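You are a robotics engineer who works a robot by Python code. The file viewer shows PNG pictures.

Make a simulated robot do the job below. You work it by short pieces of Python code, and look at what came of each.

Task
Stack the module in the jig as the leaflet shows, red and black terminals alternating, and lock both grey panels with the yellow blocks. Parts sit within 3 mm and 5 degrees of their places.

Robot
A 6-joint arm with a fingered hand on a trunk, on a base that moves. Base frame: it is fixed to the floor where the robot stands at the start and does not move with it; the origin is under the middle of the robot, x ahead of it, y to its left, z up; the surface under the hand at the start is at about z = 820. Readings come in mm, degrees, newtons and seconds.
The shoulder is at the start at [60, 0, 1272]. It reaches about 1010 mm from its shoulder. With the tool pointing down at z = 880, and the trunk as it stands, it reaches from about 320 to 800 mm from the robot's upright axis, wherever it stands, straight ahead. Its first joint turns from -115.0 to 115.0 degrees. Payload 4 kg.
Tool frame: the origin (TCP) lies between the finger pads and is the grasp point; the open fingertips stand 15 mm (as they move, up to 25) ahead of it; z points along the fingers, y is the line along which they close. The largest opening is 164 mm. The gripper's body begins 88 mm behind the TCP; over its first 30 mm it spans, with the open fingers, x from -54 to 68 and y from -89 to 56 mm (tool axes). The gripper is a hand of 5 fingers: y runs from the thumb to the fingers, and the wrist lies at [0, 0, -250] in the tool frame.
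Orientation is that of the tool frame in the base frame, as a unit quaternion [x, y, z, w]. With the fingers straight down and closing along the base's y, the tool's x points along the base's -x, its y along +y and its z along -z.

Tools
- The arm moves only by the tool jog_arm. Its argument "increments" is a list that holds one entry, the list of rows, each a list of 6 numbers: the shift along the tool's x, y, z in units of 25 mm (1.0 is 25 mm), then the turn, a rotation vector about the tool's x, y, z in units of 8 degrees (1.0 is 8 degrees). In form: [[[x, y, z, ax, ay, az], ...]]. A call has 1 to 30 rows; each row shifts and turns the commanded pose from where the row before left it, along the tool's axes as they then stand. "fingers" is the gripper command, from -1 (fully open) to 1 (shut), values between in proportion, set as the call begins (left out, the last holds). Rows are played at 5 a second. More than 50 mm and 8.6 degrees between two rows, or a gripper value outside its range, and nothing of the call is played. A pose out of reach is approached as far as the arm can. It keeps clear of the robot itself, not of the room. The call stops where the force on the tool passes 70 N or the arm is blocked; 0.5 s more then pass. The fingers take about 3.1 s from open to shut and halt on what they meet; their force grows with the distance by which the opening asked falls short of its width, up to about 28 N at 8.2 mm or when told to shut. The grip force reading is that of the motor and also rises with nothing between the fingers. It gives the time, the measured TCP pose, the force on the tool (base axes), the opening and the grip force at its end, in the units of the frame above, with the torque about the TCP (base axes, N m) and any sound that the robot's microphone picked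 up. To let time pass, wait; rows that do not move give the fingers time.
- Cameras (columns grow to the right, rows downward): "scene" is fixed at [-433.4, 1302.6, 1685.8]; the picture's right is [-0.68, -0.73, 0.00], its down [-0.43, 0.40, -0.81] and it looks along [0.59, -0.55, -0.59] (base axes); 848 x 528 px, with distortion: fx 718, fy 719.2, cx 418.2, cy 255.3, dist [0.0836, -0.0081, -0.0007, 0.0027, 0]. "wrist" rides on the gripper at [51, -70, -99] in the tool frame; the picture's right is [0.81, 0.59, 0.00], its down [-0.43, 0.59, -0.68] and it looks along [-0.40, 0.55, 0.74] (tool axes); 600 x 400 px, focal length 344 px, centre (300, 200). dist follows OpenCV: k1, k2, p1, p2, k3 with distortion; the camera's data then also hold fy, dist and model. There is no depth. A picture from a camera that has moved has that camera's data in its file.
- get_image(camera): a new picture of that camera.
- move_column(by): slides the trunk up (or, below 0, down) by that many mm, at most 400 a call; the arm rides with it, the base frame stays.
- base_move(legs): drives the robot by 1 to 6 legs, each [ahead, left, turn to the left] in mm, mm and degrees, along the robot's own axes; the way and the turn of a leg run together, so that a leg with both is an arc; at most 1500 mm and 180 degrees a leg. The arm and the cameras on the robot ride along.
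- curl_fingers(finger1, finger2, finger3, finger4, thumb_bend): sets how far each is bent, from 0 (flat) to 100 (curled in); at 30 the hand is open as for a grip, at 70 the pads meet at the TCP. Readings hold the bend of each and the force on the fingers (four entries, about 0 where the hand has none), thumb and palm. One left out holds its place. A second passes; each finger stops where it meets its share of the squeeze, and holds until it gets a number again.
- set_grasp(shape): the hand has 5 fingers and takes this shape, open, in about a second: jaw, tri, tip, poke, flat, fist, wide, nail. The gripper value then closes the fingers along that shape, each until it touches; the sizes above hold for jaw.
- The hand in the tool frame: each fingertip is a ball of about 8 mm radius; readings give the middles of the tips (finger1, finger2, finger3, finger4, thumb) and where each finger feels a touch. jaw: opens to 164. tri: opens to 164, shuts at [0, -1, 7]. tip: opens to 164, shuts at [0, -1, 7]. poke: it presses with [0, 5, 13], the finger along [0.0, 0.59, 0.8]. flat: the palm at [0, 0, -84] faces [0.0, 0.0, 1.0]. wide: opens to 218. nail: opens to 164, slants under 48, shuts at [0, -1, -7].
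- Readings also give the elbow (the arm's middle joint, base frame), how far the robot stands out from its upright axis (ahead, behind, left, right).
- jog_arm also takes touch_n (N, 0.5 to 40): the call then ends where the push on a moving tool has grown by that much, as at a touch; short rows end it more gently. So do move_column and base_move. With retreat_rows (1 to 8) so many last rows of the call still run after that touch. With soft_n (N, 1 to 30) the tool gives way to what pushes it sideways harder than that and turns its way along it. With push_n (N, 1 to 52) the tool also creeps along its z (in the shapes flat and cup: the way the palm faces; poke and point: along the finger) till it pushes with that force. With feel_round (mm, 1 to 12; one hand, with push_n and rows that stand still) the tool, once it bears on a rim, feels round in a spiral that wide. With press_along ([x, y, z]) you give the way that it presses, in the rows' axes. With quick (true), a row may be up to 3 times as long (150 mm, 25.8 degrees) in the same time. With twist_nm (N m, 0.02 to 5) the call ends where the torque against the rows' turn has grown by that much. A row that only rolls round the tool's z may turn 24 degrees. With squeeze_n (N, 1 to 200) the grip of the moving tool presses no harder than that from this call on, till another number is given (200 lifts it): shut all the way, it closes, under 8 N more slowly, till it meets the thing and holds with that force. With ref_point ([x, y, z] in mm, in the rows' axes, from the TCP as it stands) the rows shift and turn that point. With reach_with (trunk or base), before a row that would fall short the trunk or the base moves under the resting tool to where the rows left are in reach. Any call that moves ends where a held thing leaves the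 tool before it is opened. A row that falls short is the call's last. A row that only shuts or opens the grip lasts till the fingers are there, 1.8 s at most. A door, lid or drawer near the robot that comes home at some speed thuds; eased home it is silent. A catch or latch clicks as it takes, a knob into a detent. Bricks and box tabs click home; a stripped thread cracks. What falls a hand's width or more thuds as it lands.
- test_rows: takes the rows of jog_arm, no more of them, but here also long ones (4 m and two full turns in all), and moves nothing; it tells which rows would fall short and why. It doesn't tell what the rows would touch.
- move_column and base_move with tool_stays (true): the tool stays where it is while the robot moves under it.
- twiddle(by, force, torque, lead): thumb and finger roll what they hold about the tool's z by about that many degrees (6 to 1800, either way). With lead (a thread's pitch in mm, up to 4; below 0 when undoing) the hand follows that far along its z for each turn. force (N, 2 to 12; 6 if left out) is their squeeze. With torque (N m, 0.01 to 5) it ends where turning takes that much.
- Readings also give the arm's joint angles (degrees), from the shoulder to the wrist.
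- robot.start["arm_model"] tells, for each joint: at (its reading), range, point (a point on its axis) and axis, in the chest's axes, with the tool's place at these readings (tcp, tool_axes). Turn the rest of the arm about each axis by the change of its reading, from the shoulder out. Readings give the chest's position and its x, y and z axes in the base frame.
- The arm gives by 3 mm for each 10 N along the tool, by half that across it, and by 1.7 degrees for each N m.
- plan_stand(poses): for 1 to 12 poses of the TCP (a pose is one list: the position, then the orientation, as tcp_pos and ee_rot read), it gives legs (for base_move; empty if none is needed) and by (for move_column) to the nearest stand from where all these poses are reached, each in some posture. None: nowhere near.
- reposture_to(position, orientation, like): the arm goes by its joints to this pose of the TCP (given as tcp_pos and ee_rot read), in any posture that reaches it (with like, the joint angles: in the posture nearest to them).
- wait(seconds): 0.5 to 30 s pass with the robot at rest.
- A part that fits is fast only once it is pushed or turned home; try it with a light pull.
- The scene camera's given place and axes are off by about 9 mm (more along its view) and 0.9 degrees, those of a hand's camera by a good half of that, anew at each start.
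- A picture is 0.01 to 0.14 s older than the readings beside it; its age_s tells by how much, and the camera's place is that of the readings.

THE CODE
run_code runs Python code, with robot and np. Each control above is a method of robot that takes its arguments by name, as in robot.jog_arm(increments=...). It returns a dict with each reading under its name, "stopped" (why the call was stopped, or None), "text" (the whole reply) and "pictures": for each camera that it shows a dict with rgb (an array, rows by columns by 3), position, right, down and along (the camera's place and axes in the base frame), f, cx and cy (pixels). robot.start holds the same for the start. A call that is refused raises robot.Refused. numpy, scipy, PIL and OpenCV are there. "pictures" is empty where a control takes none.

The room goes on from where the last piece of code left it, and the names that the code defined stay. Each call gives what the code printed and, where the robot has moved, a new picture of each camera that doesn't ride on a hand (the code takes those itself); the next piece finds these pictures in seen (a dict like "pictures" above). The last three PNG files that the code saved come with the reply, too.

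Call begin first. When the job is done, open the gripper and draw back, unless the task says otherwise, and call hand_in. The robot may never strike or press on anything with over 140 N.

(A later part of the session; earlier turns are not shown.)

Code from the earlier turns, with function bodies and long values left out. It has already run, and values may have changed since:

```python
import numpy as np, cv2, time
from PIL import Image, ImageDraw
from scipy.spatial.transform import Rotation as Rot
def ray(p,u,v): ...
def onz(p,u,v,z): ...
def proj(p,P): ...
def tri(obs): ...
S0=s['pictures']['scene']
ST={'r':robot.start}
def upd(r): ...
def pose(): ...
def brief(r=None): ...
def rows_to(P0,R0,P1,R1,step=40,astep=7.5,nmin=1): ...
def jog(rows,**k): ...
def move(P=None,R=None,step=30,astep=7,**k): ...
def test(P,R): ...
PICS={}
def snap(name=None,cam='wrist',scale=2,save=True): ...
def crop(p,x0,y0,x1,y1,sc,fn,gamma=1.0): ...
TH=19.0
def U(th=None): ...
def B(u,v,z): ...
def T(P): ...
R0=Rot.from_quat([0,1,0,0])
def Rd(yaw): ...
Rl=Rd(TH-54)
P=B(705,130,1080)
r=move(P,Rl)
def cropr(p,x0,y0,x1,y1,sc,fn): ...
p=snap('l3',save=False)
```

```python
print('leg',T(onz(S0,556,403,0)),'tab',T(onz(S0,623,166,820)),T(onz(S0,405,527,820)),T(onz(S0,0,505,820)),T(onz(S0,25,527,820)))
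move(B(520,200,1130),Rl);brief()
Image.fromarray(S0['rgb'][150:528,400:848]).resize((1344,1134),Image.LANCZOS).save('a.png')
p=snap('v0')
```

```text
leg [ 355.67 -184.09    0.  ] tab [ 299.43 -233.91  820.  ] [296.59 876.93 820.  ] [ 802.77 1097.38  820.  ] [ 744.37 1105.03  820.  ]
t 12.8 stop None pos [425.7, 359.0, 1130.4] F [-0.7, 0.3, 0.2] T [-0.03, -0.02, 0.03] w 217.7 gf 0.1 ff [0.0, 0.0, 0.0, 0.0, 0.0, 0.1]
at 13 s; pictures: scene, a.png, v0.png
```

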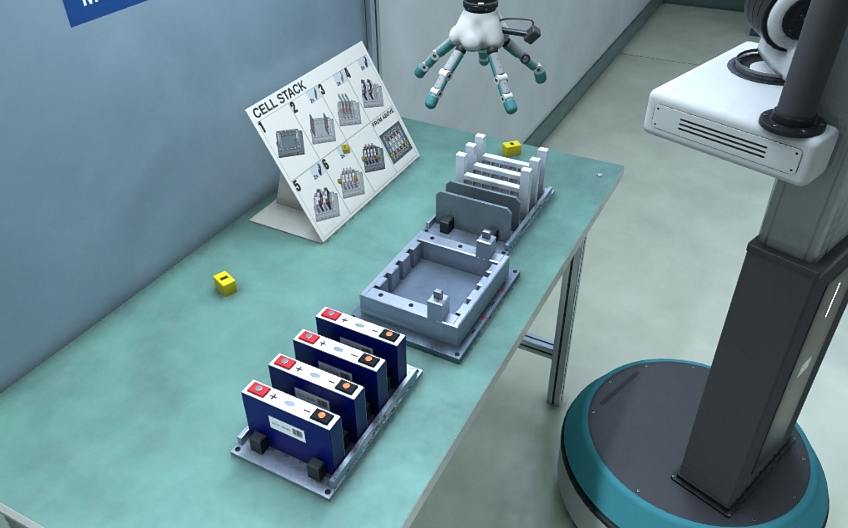

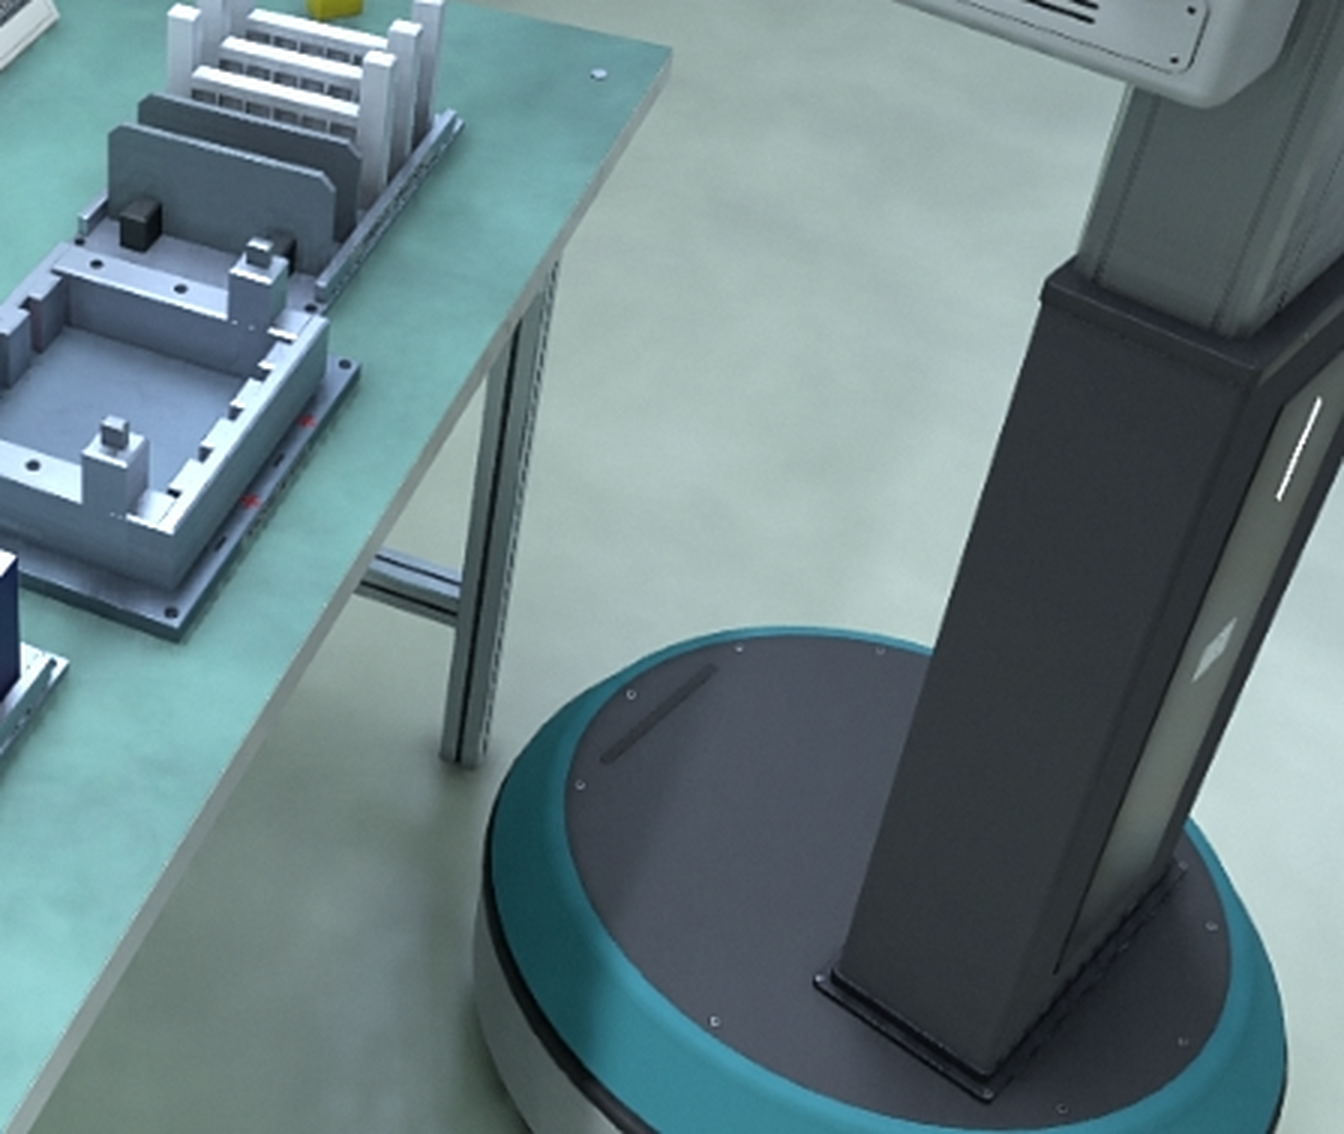

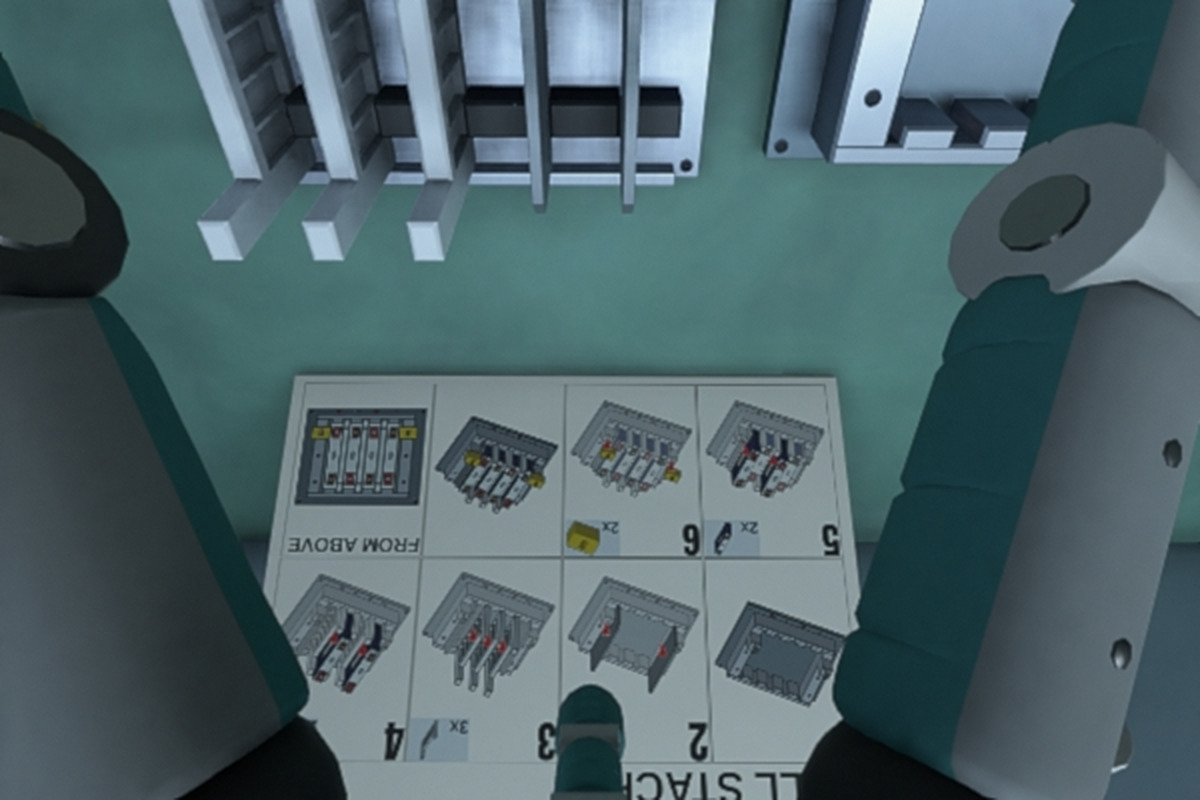

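```python
move(B(500,0,1170),Rl)
d=B(-5,370,0)
r=upd(robot.base_move(legs=[[float(d[0]),float(d[1]),0],[0,0,19]]));print(r['text'])
print(T(r['tcp_pos']))
```

```text
clock: 18.5
tcp_pos: [271.3, 649.1, 1170.7]
ee_rot: [0.14, 0.99, -0.002, 0.003]
force: [-0.4, -0.4, -0.3]
torque: [-0.05, 0.01, 0.06]
width: 217.7
gripper_force: 0.1
shape: wide
bend: [0.0, 0.0, 0.0, 0.0, 0.0]
finger forces: [0.0, 0.1, 0.0, 0.1, 0.0, 0.0]
fingertips: [[111.7, -36.1, -10.6], [70.1, 96.2, -10.3], [-69.7, 95.9, -10.6], [-111.8, -36.5, -10.0], [-0.6, -117.0, -12.9]]
joint angles: [-21.6, 7.6, 0.0, 116.6, -0.3, 55.6, -33.6]
elbow: [-4.4, 419.0, 1616.3]
trunk travel left (down, up): [-800.0, 190.0]
robot x, y, heading: [-125.7, 345.3, 18.5]
stands out: [597.0, 319.0, 308.0, 318.0]
chest position: [-125.0, 347.8, 1271.7]
chest axes: [[0.9486, 0.3164, -0.0005], [-0.3164, 0.9486, -0.0018], [0.0, 0.0019, 1.0]]
[ 467.85  525.41 1170.7 ]
at 19 s; pictures: scene
```

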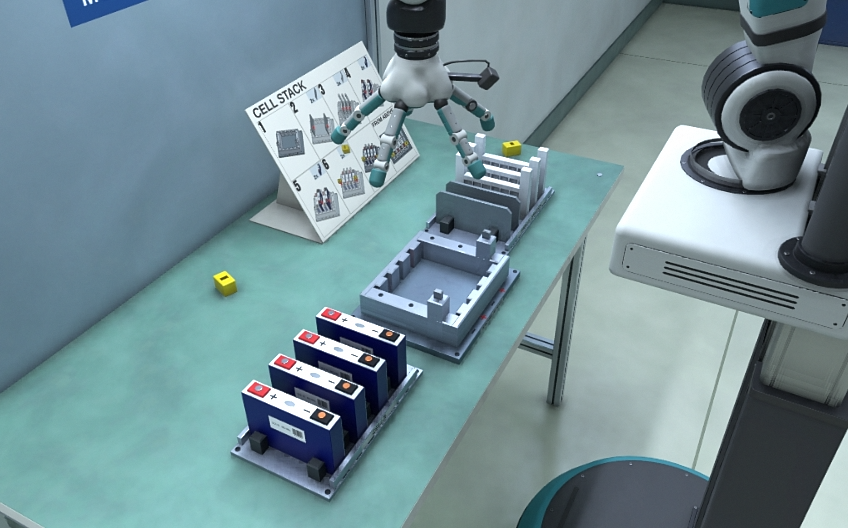

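```python
def yaw_of(R):
    y=R.apply([0,1,0]); return np.degrees(np.arctan2(y[1],y[0]))-90
def cur_yaw():
    # unwrapped table-relative yaw from joints
    r=ST['r'];q=r['joint angles'];h=r['robot x, y, heading'][2]
    est=h-q[0]-q[6]-90
    y=yaw_of(pose()[1]); y+=360*round((est-y)/360); return y-TH
def Rt(yaw): return Rd(TH+yaw)
def go(u,v,z,yaw=None,step=30,astep=8,**k):
    P0,R=pose(); y0=cur_yaw()
    if yaw is None: yaw=y0
    P1=B(u,v,z)
    nseg=int(max(1,np.ceil(abs(yaw-y0)/120)))
    rows=[];Pa,Ra=P0,R
    for i in range(1,nseg+1):
        Pb=P0+(P1-P0)*i/nseg;Rb=Rt(y0+(yaw-y0)*i/nseg)
        rows+=rows_to(Pa,Ra,Pb,Rb,step,astep);Pa,Ra=Pb,Rb
    while rows:
        r=jog(rows[:30],**k); rows=rows[30:]
        if r['stopped']: print('STOPPED',r['stopped']);break
    return r
def bt():
    r=ST['r'];P,R=pose();z=T(R.apply([0,0,1]))
    print('t',r['clock'],'stop',r['stopped'],'uvz',T(P),'yaw %.2f'%cur_yaw(),'tilt',np.degrees(z[:2]),'Fuvz',T(np.array(r.get('mean force',r['force']))),'Tq',T(np.array(r['torque'])),'w',r['width'],'gf',r['gripper_force'],'ff',r.get('finger forces'),r.get('sound',''))
def view(name,u,v,zt,az,back=30,save=True):
    a=np.radians(az)
    go(u-back*np.cos(a),v-back*np.sin(a),zt,az-54);upd(robot.wait(seconds=0.5));bt()
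    return snap(name,save=save)
view('j90',455,420,1040,90)
view('j0',455,420,1040,0)
view('jm90',455,420,1040,-90)
```

```text
t 21.9 stop None uvz [ 455.53  392.9  1038.  ] yaw 35.92 tilt [-0.15  0.21] Fuvz [-0.03 -0.32 -0.2 ] Tq [-0.02  0.02  0.02] w 217.7 gf 0.1 ff [0.0, 0.0, 0.1, 0.0, 0.0, 0.0] 
t 25.2 stop None uvz [ 425.59  418.97 1040.8 ] yaw -53.91 tilt [ 0.18 -0.14] Fuvz [-0.29 -0.06 -0.29] Tq [-0.02 -0.    0.04] w 217.7 gf 0.1 ff [0.0, 0.0, 0.0, 0.1, 0.0, 0.0] 
t 28.5 stop None uvz [ 453.96  447.91 1040.4 ] yaw -144.13 tilt [-0.24  0.08] Fuvz [-0.19  0.19 -0.01] Tq [0.02 0.03 0.03] w 217.7 gf 0.1 ff [0.0, 0.0, 0.1, 0.0, 0.0, 0.0]
at 28 s; pictures: scene, j90.png, j0.png, jm90.png
```

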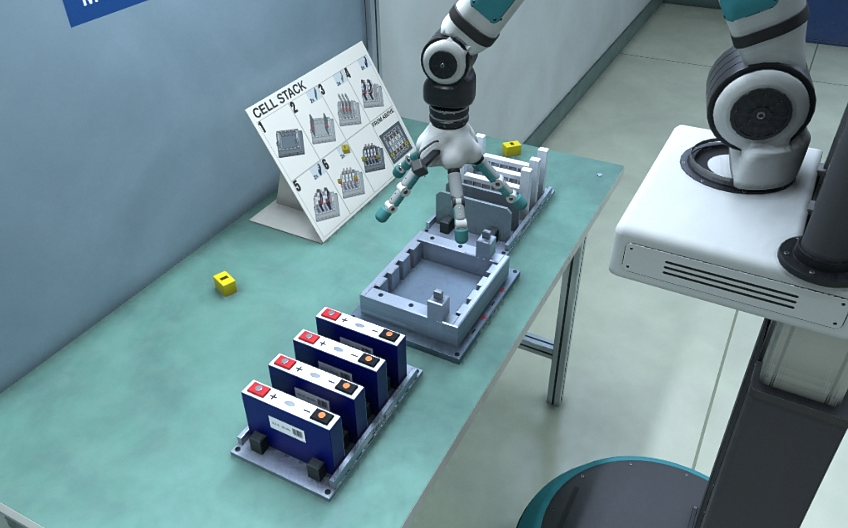

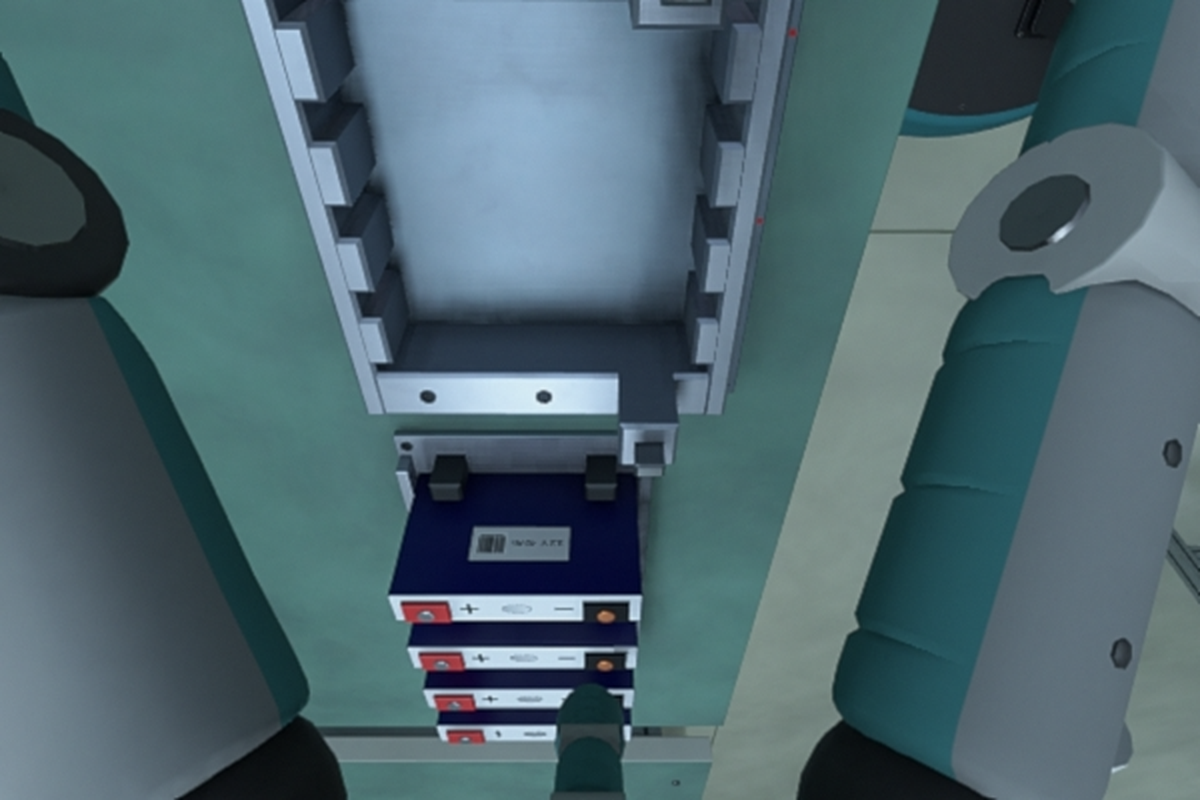

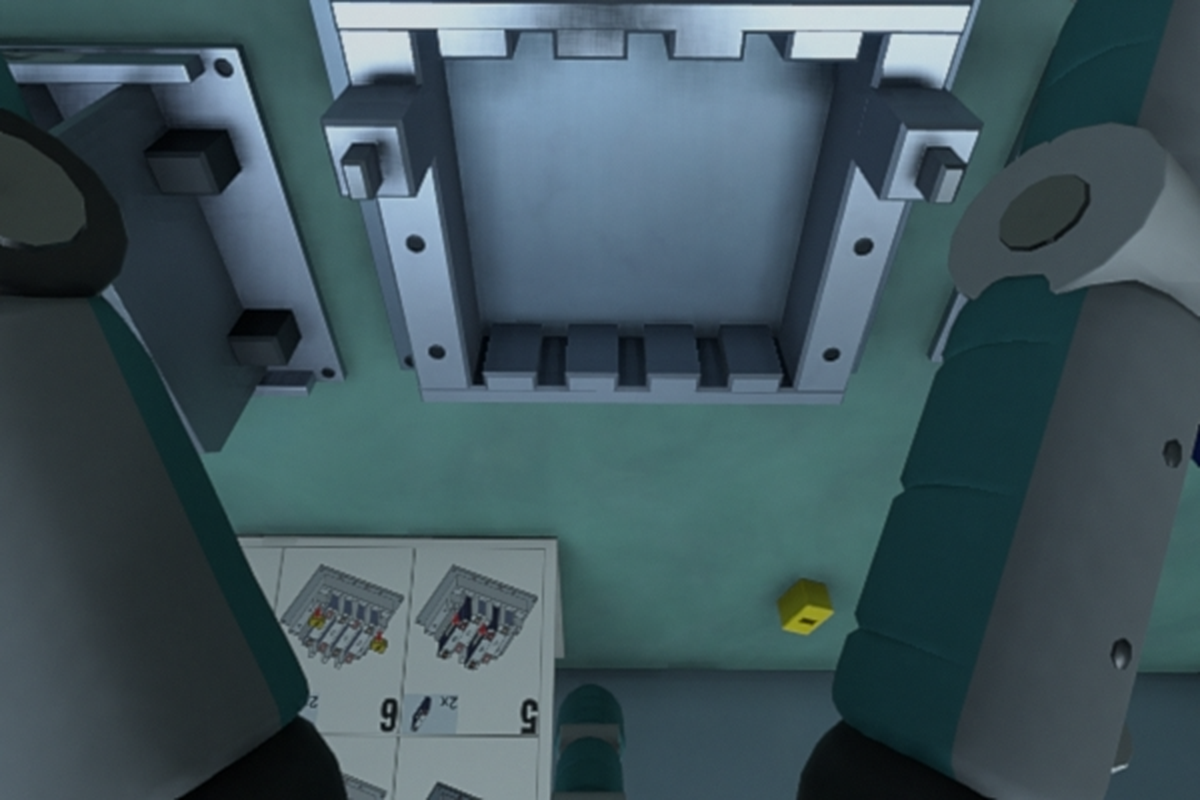

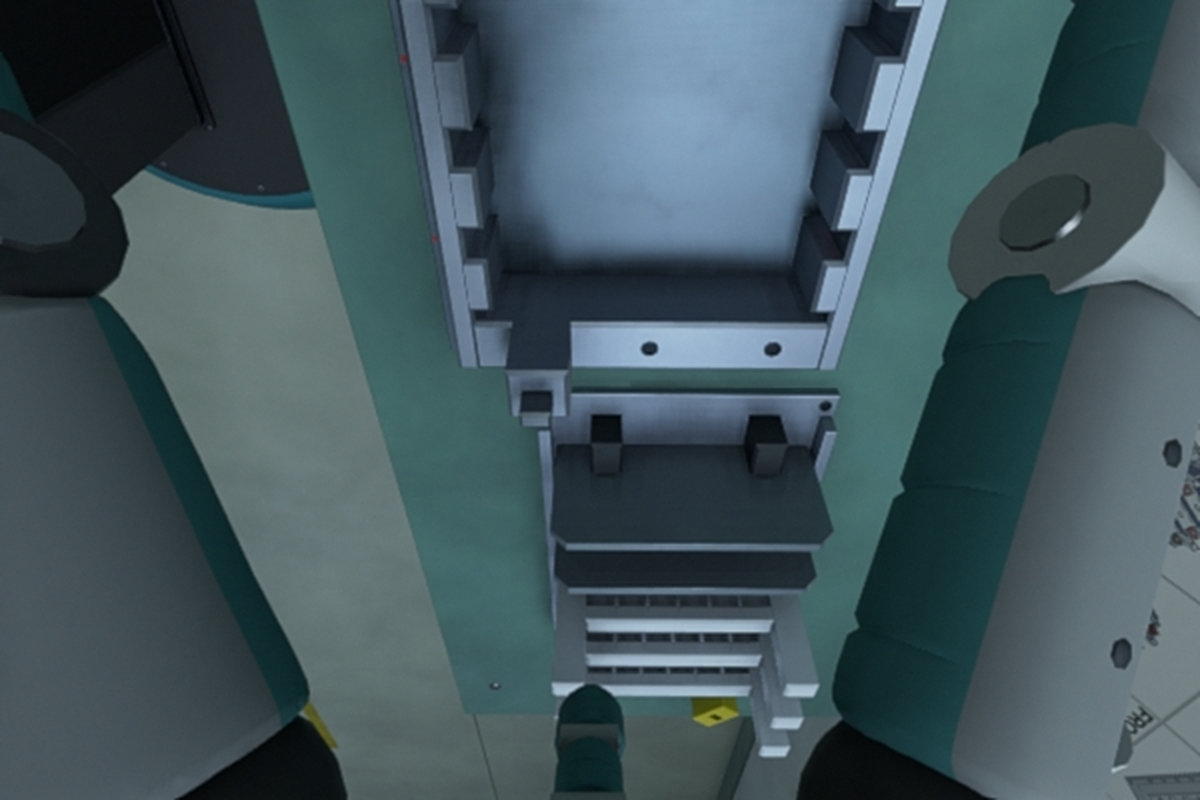

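```python
view('jm90b',475,440,1050,-90,back=100)
view('j180',475,440,1050,-180,back=80)
view('jm135',475,440,1050,-135,back=90)
```

```text
t 30.2 stop None uvz [ 476.16  541.58 1051.2 ] yaw -144.13 tilt [0.1  0.13] Fuvz [-0.19 -0.2   0.4 ] Tq [-0.03  0.    0.  ] w 217.7 gf 0.0 ff [0.1, 0.0, 0.0, 0.1, 0.0, 0.0] 
t 33.5 stop None uvz [ 553.55  439.53 1047.2 ] yaw -233.80 tilt [-0.14 -0.18] Fuvz [ 0.18 -0.08  0.15] Tq [ 0.01 -0.03  0.01] w 217.7 gf 0.0 ff [0.0, 0.0, 0.0, 0.1, 0.1, 0.1] 
t 35.5 stop None uvz [ 539.25  505.48 1050.7 ] yaw -188.90 tilt [ 0.11 -0.03] Fuvz [-0.17 -0.16  0.35] Tq [-0.    0.02  0.02] w 217.7 gf 0.0 ff [0.0, 0.1, 0.1, 0.0, 0.0, 0.1]
at 36 s; pictures: scene, jm90b.png, j180.png, jm135.png
```

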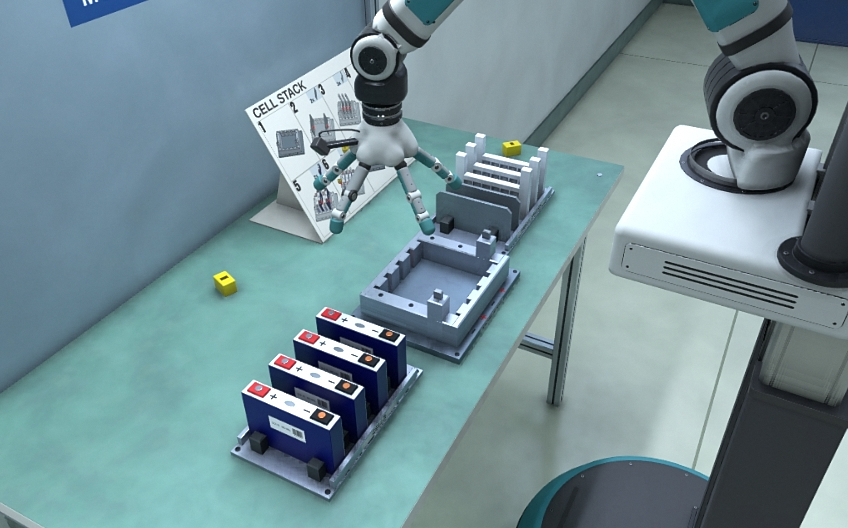

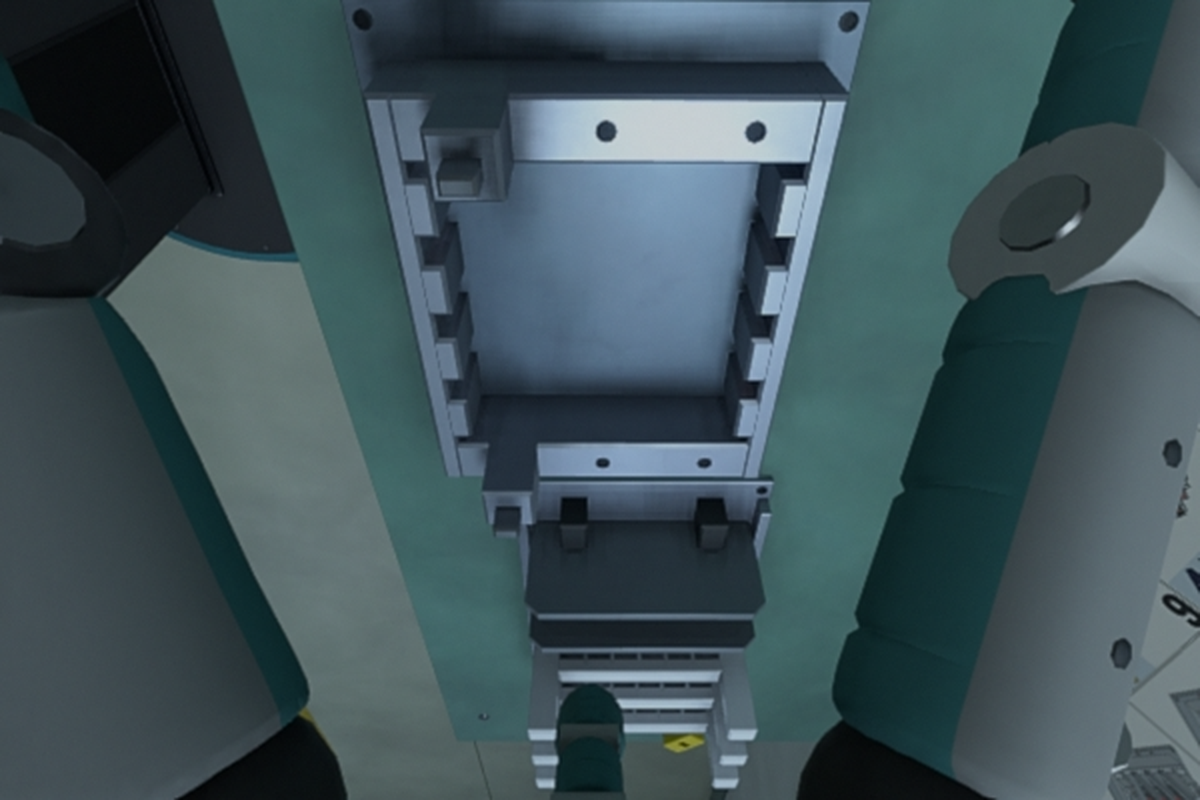

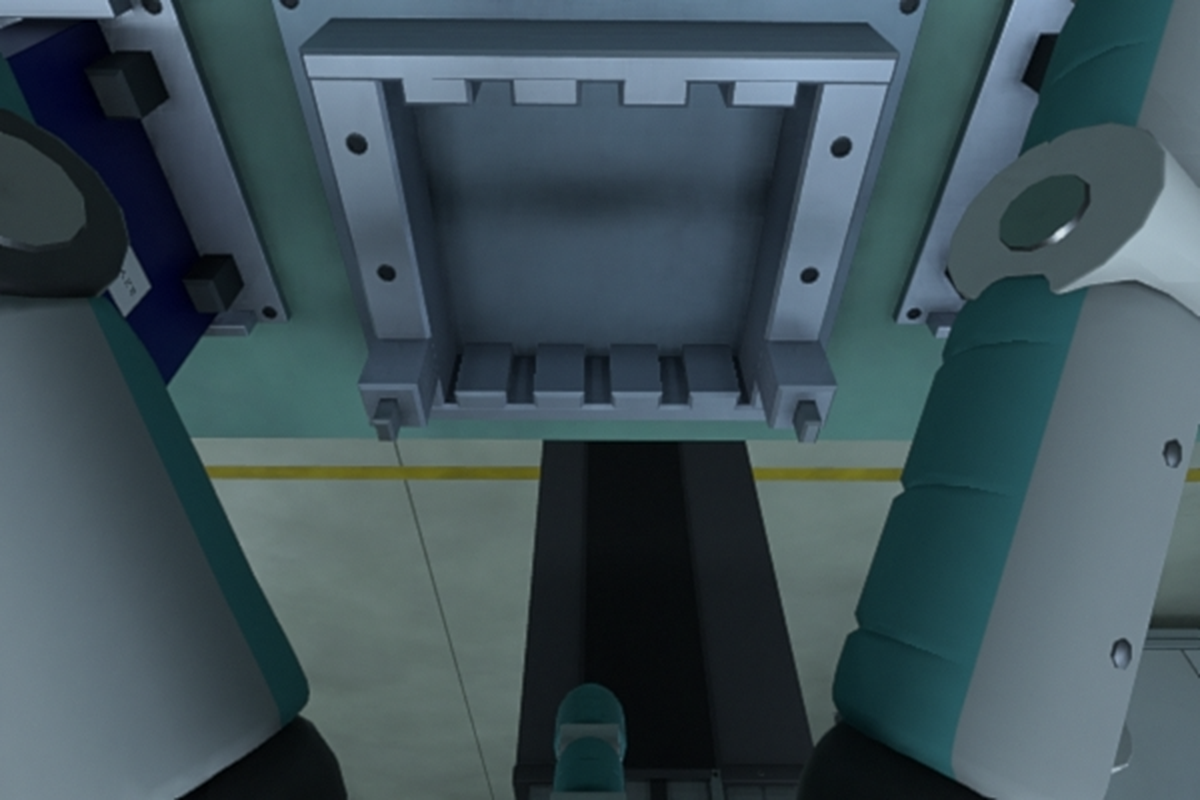

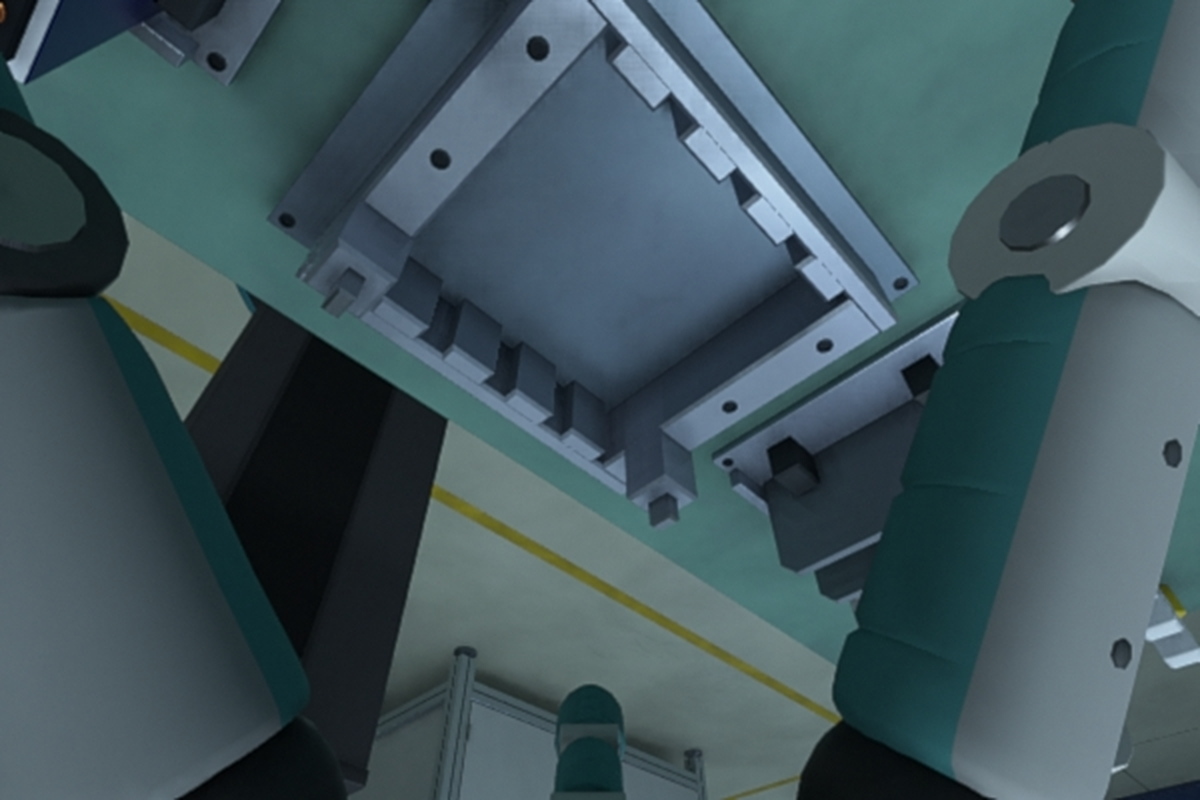

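```python
view('j0b',475,440,1060,0,back=70)
view('j90b',475,440,1050,90,back=100)
view('j45',475,440,1120,45,back=110)
```

```text
t 40.0 stop None uvz [ 405.64  438.74 1059.2 ] yaw -54.17 tilt [0.23 0.12] Fuvz [-0.08  0.12 -0.19] Tq [-0.02  0.05  0.03] w 217.7 gf 0.1 ff [0.0, 0.0, 0.0, 0.0, 0.1, 0.0] 
t 43.5 stop None uvz [ 475.35  340.81 1050.  ] yaw 35.87 tilt [-0.13  0.1 ] Fuvz [-0.15  0.33  0.05] Tq [-0.03  0.    0.01] w 217.7 gf 0.1 ff [0.0, 0.0, 0.0, 0.0, 0.0, 0.0] 
t 45.7 stop None uvz [ 396.14  360.47 1119.3 ] yaw -8.67 tilt [-0.28 -0.17] Fuvz [ 0.09 -0.19 -0.14] Tq [0.   0.01 0.03] w 217.7 gf 0.0 ff [0.1, 0.0, 0.0, 0.1, 0.1, 0.0]
at 46 s; pictures: scene, j0b.png, j90b.png, j45.png
```

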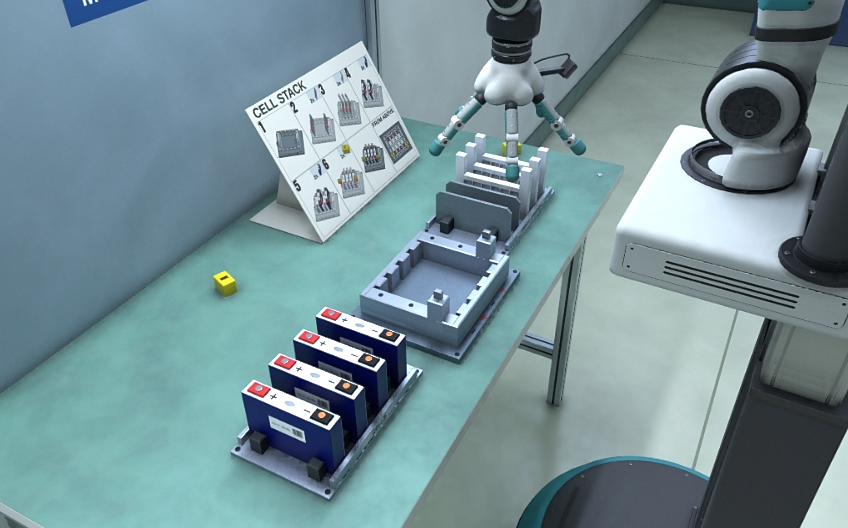

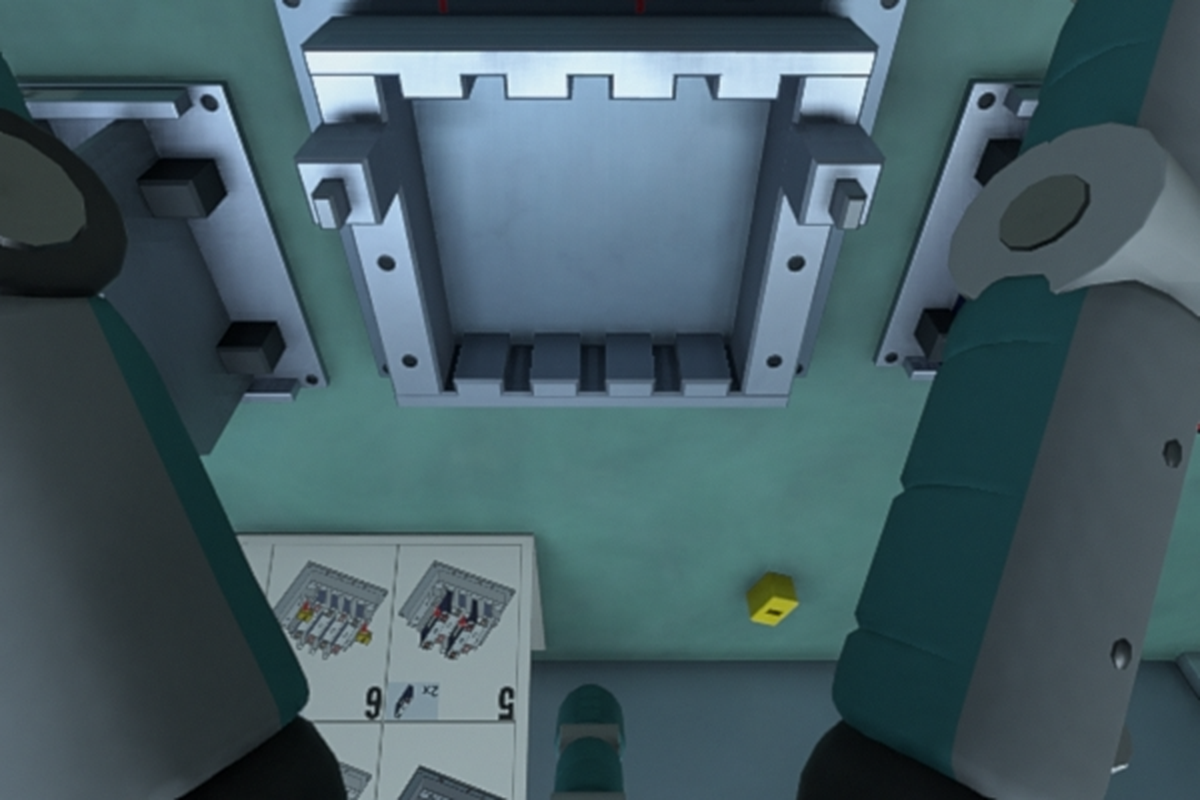

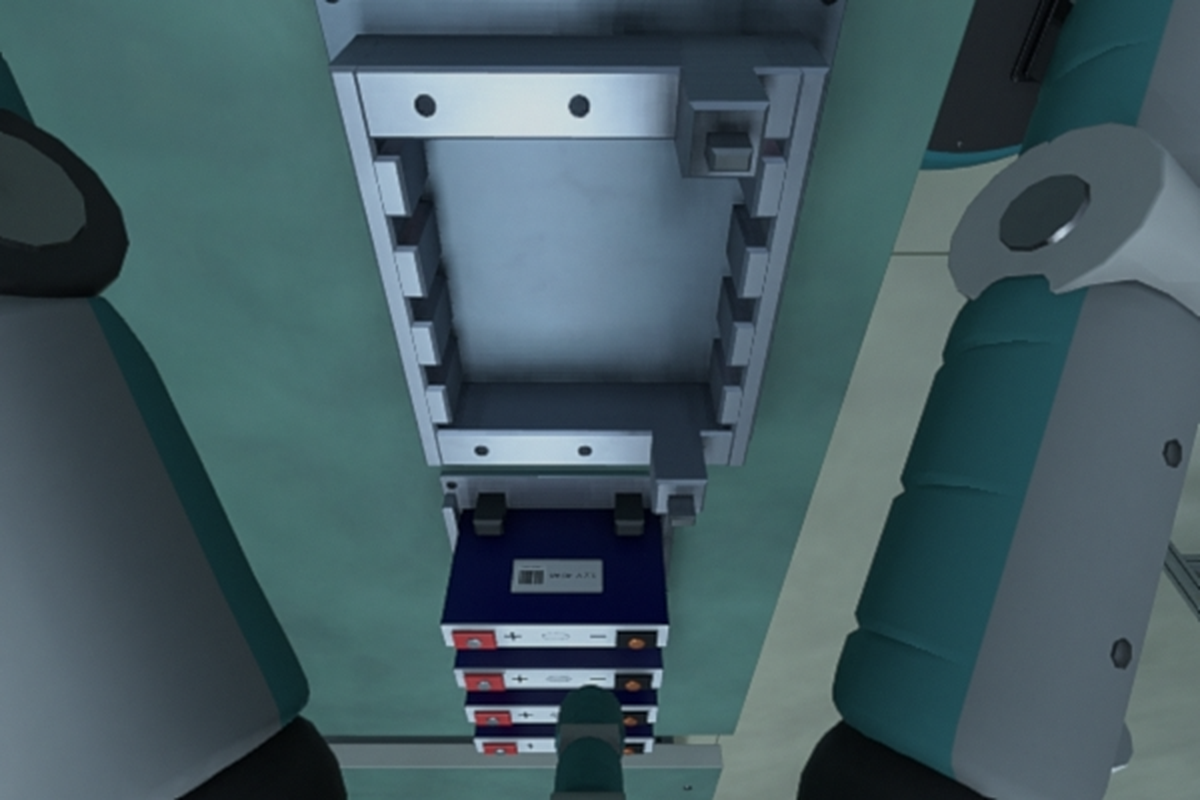

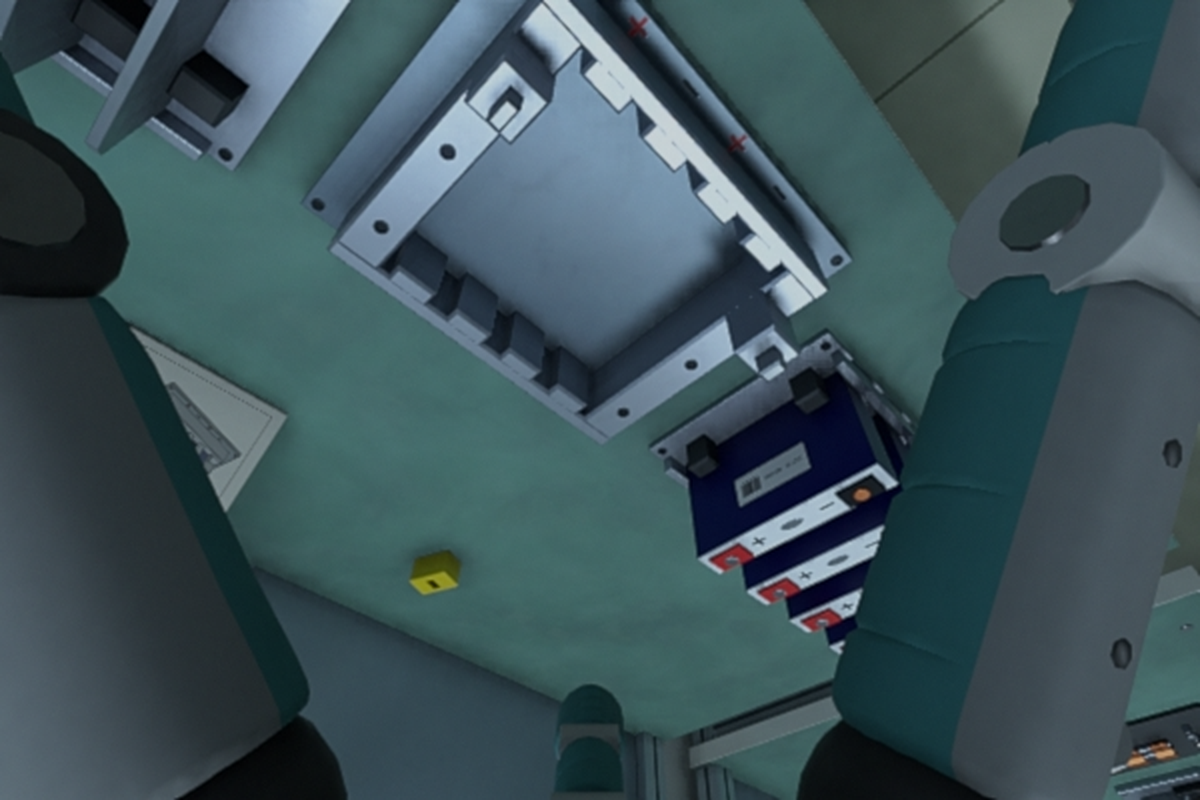

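```python
from scipy.optimize import least_squares
OBS={'j90':dict(Lf=(428,396),Lm=(544,396),cRf=(406,446)),
'j0':dict(Rm=(415,243),Rf=(436,352),Lm=(863,246),Lf=(831,354),pLn=(223,67),pLf=(328,373)),
'jm90':dict(Rm=(649,348),Rf=(772,349),pLf=(825,406)),
'jm90b':dict(Lm=(606,131),Lf=(756,131),Rm=(602,463),Rf=(704,463),bLn=(362,19),pLf=(762,490)),
'j180':dict(Lf=(357,143),Lm=(386,272),Rf=(841,146),Rm=(810,275),cRn=(269,312),pLn=(914,314)),
'jm135':dict(Lf=(538,47),Lm=(440,159),Rf=(824,346),Rm=(729,407),bLn=(287,220),bRf=(901,283),cRn=(216,62),pLn=(727,463)),
'j0b':dict(Rm=(386,263),Rf=(409,361),Lm=(796,263),Lf=(774,361),pLn=(209,102),pLf=(312,380),cRn=(986,101),cRf=(891,358)),
'j90b':dict(Rf=(425,105),Rm=(579,105),Lf=(482,451),Lm=(585,451),cRf=(451,485)),
'j45':dict(Rm=(447,152),Rf=(381,227),Lm=(691,365),Lf=(623,412),bRf=(318,205),bLn=(836,260),pLf=(225,154),cRn=(825,346),cRf=(661,451))}
def blob(p,x,y,rad=7):
    g=p['rgb'].astype(float).mean(2)
    xi,yi=int(x),int(y)
    y0,y1,x0,x1=max(0,yi-rad),yi+rad+1,max(0,xi-rad),xi+rad+1
    w=g[y0:y1,x0:x1]
    big=cv2.resize(w,None,fx=8,fy=8,interpolation=cv2.INTER_CUBIC)
    c=(int((y-y0)*8),int((x-x0)*8))
    lo=big[c[0]-8:c[0]+8,c[1]-8:c[1]+8].mean();hi=np.percentile(w,65)
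    m=(big<(lo+hi)/2).astype(np.uint8)
    n,lab=cv2.connectedComponents(m);l=lab[c]
    yy,xx=np.nonzero(lab==l)
    q=np.array([x0+(xx.mean()+.5)/8,y0+(yy.mean()+.5)/8])
    return q if l>0 and np.hypot(*(q-[x,y]))<0.8 else np.array([x,y])
OB=[(n,k,blob(PICS[n],x/2,y/2)) for n,d in OBS.items() for k,(x,y) in d.items()]
def corr(p,c):
    M=np.c_[p['right'],p['down'],p['along']]
    M=Rot.from_matrix(M).as_matrix()
    M2=M@Rot.from_rotvec(np.radians(c[3:6])).as_matrix()
    q=dict(p);q.update(position=p['position']+M@c[:3],right=M2[:,0],down=M2[:,1],along=M2[:,2],f=p['f']*(1+(c[6] if len(c)>6 else 0)));return q
names=sorted({k for _,k,_ in OB})
X0=np.array([tri([(PICS[n],*q) for n,kk,q in OB if kk==k])[0] for k in names])
def res(x,nc):
    c=x[:nc];X=x[nc:].reshape(-1,3);cams={n:corr(PICS[n],c) for n in OBS}
    return np.concatenate([proj(cams[n],X[names.index(k)])[0]-q for n,k,q in OB]+[c[:3]/5*.3,c[3:6]/.5*.3])
for nc in (7,6):
    o=least_squares(res,np.r_[np.zeros(nc),X0.ravel()],args=(nc,),loss='soft_l1',f_scale=.5)
    print(o.x[:nc].round(4).tolist(),'rms',np.sqrt((o.fun[:-6]**2).mean()))
    for k,X in zip(names,o.x[nc:].reshape(-1,3)): print(k,T(X))
CAL=o.x[:6]
for n in OBS: print(n,np.array([o.fun[2*i:2*i+2] for i,(nn,k,q) in enumerate(OB) if nn==n]).ravel())
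```

```text
[2.0229, -13.5288, -3.6286, 0.2969, 0.1187, -0.235, -0.0061] rms 0.421670770810363
Lf [541.83 536.98 864.78]
Lm [481.05 537.08 864.66]
Rf [541.65 339.09 864.71]
Rm [480.75 339.09 864.75]
bLn [377.78 567.08 820.18]
bRf [583.81 309.75 820.04]
cRf [581.06 628.09 813.46]
cRn [422.27 627.97 814.23]
pLf [598.98 254.27 814.35]
pLn [423.32 254.3  813.96]
[1.8821, -14.3632, -4.9428, 0.2977, 0.1436, -0.2395] rms 0.42622736578726395
Lf [541.94 537.15 863.34]
Lm [481.04 537.21 863.26]
Rf [541.78 339.   863.34]
Rm [480.77 339.   863.41]
bLn [377.74 567.22 818.87]
bRf [583.8  309.92 818.91]
cRf [580.86 627.86 812.37]
cRn [422.22 628.03 812.83]
pLf [598.83 254.57 813.26]
pLn [423.25 254.19 812.6 ]
j90 [1.01 1.41 0.81 1.46 0.6  0.73]
j0 [-0.06 -0.26 -0.01 -0.36 -0.54 -0.16 -0.43 -0.27  0.19 -0.02  0.18 -0.04]
jm90 [-0.26 -0.67 -0.4  -0.7  -0.22 -0.65]
jm90b [-0.21  0.15 -0.19  0.21 -0.31  0.26 -0.29  0.23 -0.39  0.06 -0.28  0.37]
j180 [-0.14  0.06 -0.04  0.01  0.15  0.14  0.13  0.14 -0.01  0.16 -0.02  0.13]
jm135 [ 0.88 -0.27  0.77 -0.34  0.7  -0.08  0.59 -0.05  0.71 -0.29  0.1   0.03  0.9  -0.11  0.41  0.01]
j0b [ 0.09 -0.12  0.15 -0.1   0.35 -0.15  0.36 -0.18 -0.08 -0.1   0.22  0.17  0.37 -0.   -0.01 -0.08]
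j90b [-0.37  0.62 -0.56  0.76 -0.59  0.08 -0.82  0.15 -0.87 -0.09]
j45 [-0.56 -0.18 -0.6  -0.07  0.02 -0.02 -0.06 -0.08  0.11 -0.04  0.18  0.31 -0.79  0.02  0.15  0.01 -0.3  -0.31]
at 46 s; pictures: none, as the robot has not moved
```

```python
CAMT=np.array([51,-70,-99.])
def tilted(az,tilt):
    # camera looks along az (table frame); tool tilted so that camera looks 'tilt' deg more downward
    a=np.radians(az+TH);ax=np.array([-np.sin(a),np.cos(a),0])
    return Rot.from_rotvec(ax*np.radians(tilt))*Rt(az-54)
def viewt(name,cu,cv,cz,az,tilt,save=True):
    R=tilted(az,tilt);P=B(cu,cv,cz)-R.apply(CAMT)
    tips=np.array([[111.7,-36.1,-10.6],[70.1,96.2,-10.3],[-69.7,95.9,-10.6],[-111.8,-36.5,-10.0],[-0.6,-117.0,-12.9]])
    print('tips z',(P+R.apply(tips))[:,2]);
    move(P,R);upd(robot.wait(seconds=0.5));bt()
    return snap(name,save=save)
for az in (90,0,-90,-180):
    R=tilted(az,40);P=B(480,438,1130)-R.apply(CAMT);print(az,T(P),T(R.apply([0,0,1])));
go(480,400,1100,36)
R=tilted(90,40);test(B(480,420,1130)-R.apply(CAMT),R)
viewt('t90',480,420,1130,90,40)
go(480,440,1100,36)
go(520,440,1100,-144)
viewt('tm90',480,455,1130,-90,40)
go(520,440,1100,-144)
go(520,440,1100,-234)
viewt('t180',490,438,1120,-180,40)
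```

```text
90 [480.11 440.71 998.49] [-0.   -0.64 -0.77]
0 [482.71 437.89 998.49] [-0.64 -0.   -0.77]
-90 [479.89 435.29 998.49] [-0.    0.64 -0.77]
-180 [477.29 438.11 998.49] [ 0.64 -0.   -0.77]
every row is in reach
fingertips at the last pose, as now bent (base frame): [[272.0, 471.0, 1067.0], [198.0, 553.0, 983.0], [285.0, 650.0, 931.0], [411.0, 626.0, 983.0], [402.0, 518.0, 1069.0]]
tips z [1067.59  982.84  930.41  982.89 1068.99]
t 49.5 stop None uvz [482.05 423.53 998.9 ] yaw 43.13 tilt [ -0.16 -36.72] Fuvz [0.02 0.09 0.4 ] Tq [-0.03 -0.02 -0.01] w 217.7 gf 0.1 ff [0.0, 0.1, 0.0, 0.0, 0.0, 0.0] 
tips z [1067.59  982.84  930.41  982.89 1068.99]
t 58.4 stop None uvz [480.25 452.08 999.8 ] yaw -136.88 tilt [ 0.16 36.89] Fuvz [-0.01 -0.38  0.14] Tq [0.01 0.02 0.01] w 217.7 gf 0.0 ff [0.0, 0.0, 0.1, 0.0, 0.1, 0.0] 
tips z [1057.59  972.84  920.41  972.89 1058.99]
t 64.5 stop None uvz [ 503.01  438.95 1042.2 ] yaw -231.64 tilt [20.71  0.44] Fuvz [-0.24  0.06 -0.08] Tq [ 0.01 -0.03  0.  ] w 217.7 gf 0.0 ff [0.1, 0.1, 0.0, 0.0, 0.0, 0.0]
at 64 s; pictures: scene, t90.png, tm90.png, t180.png
```

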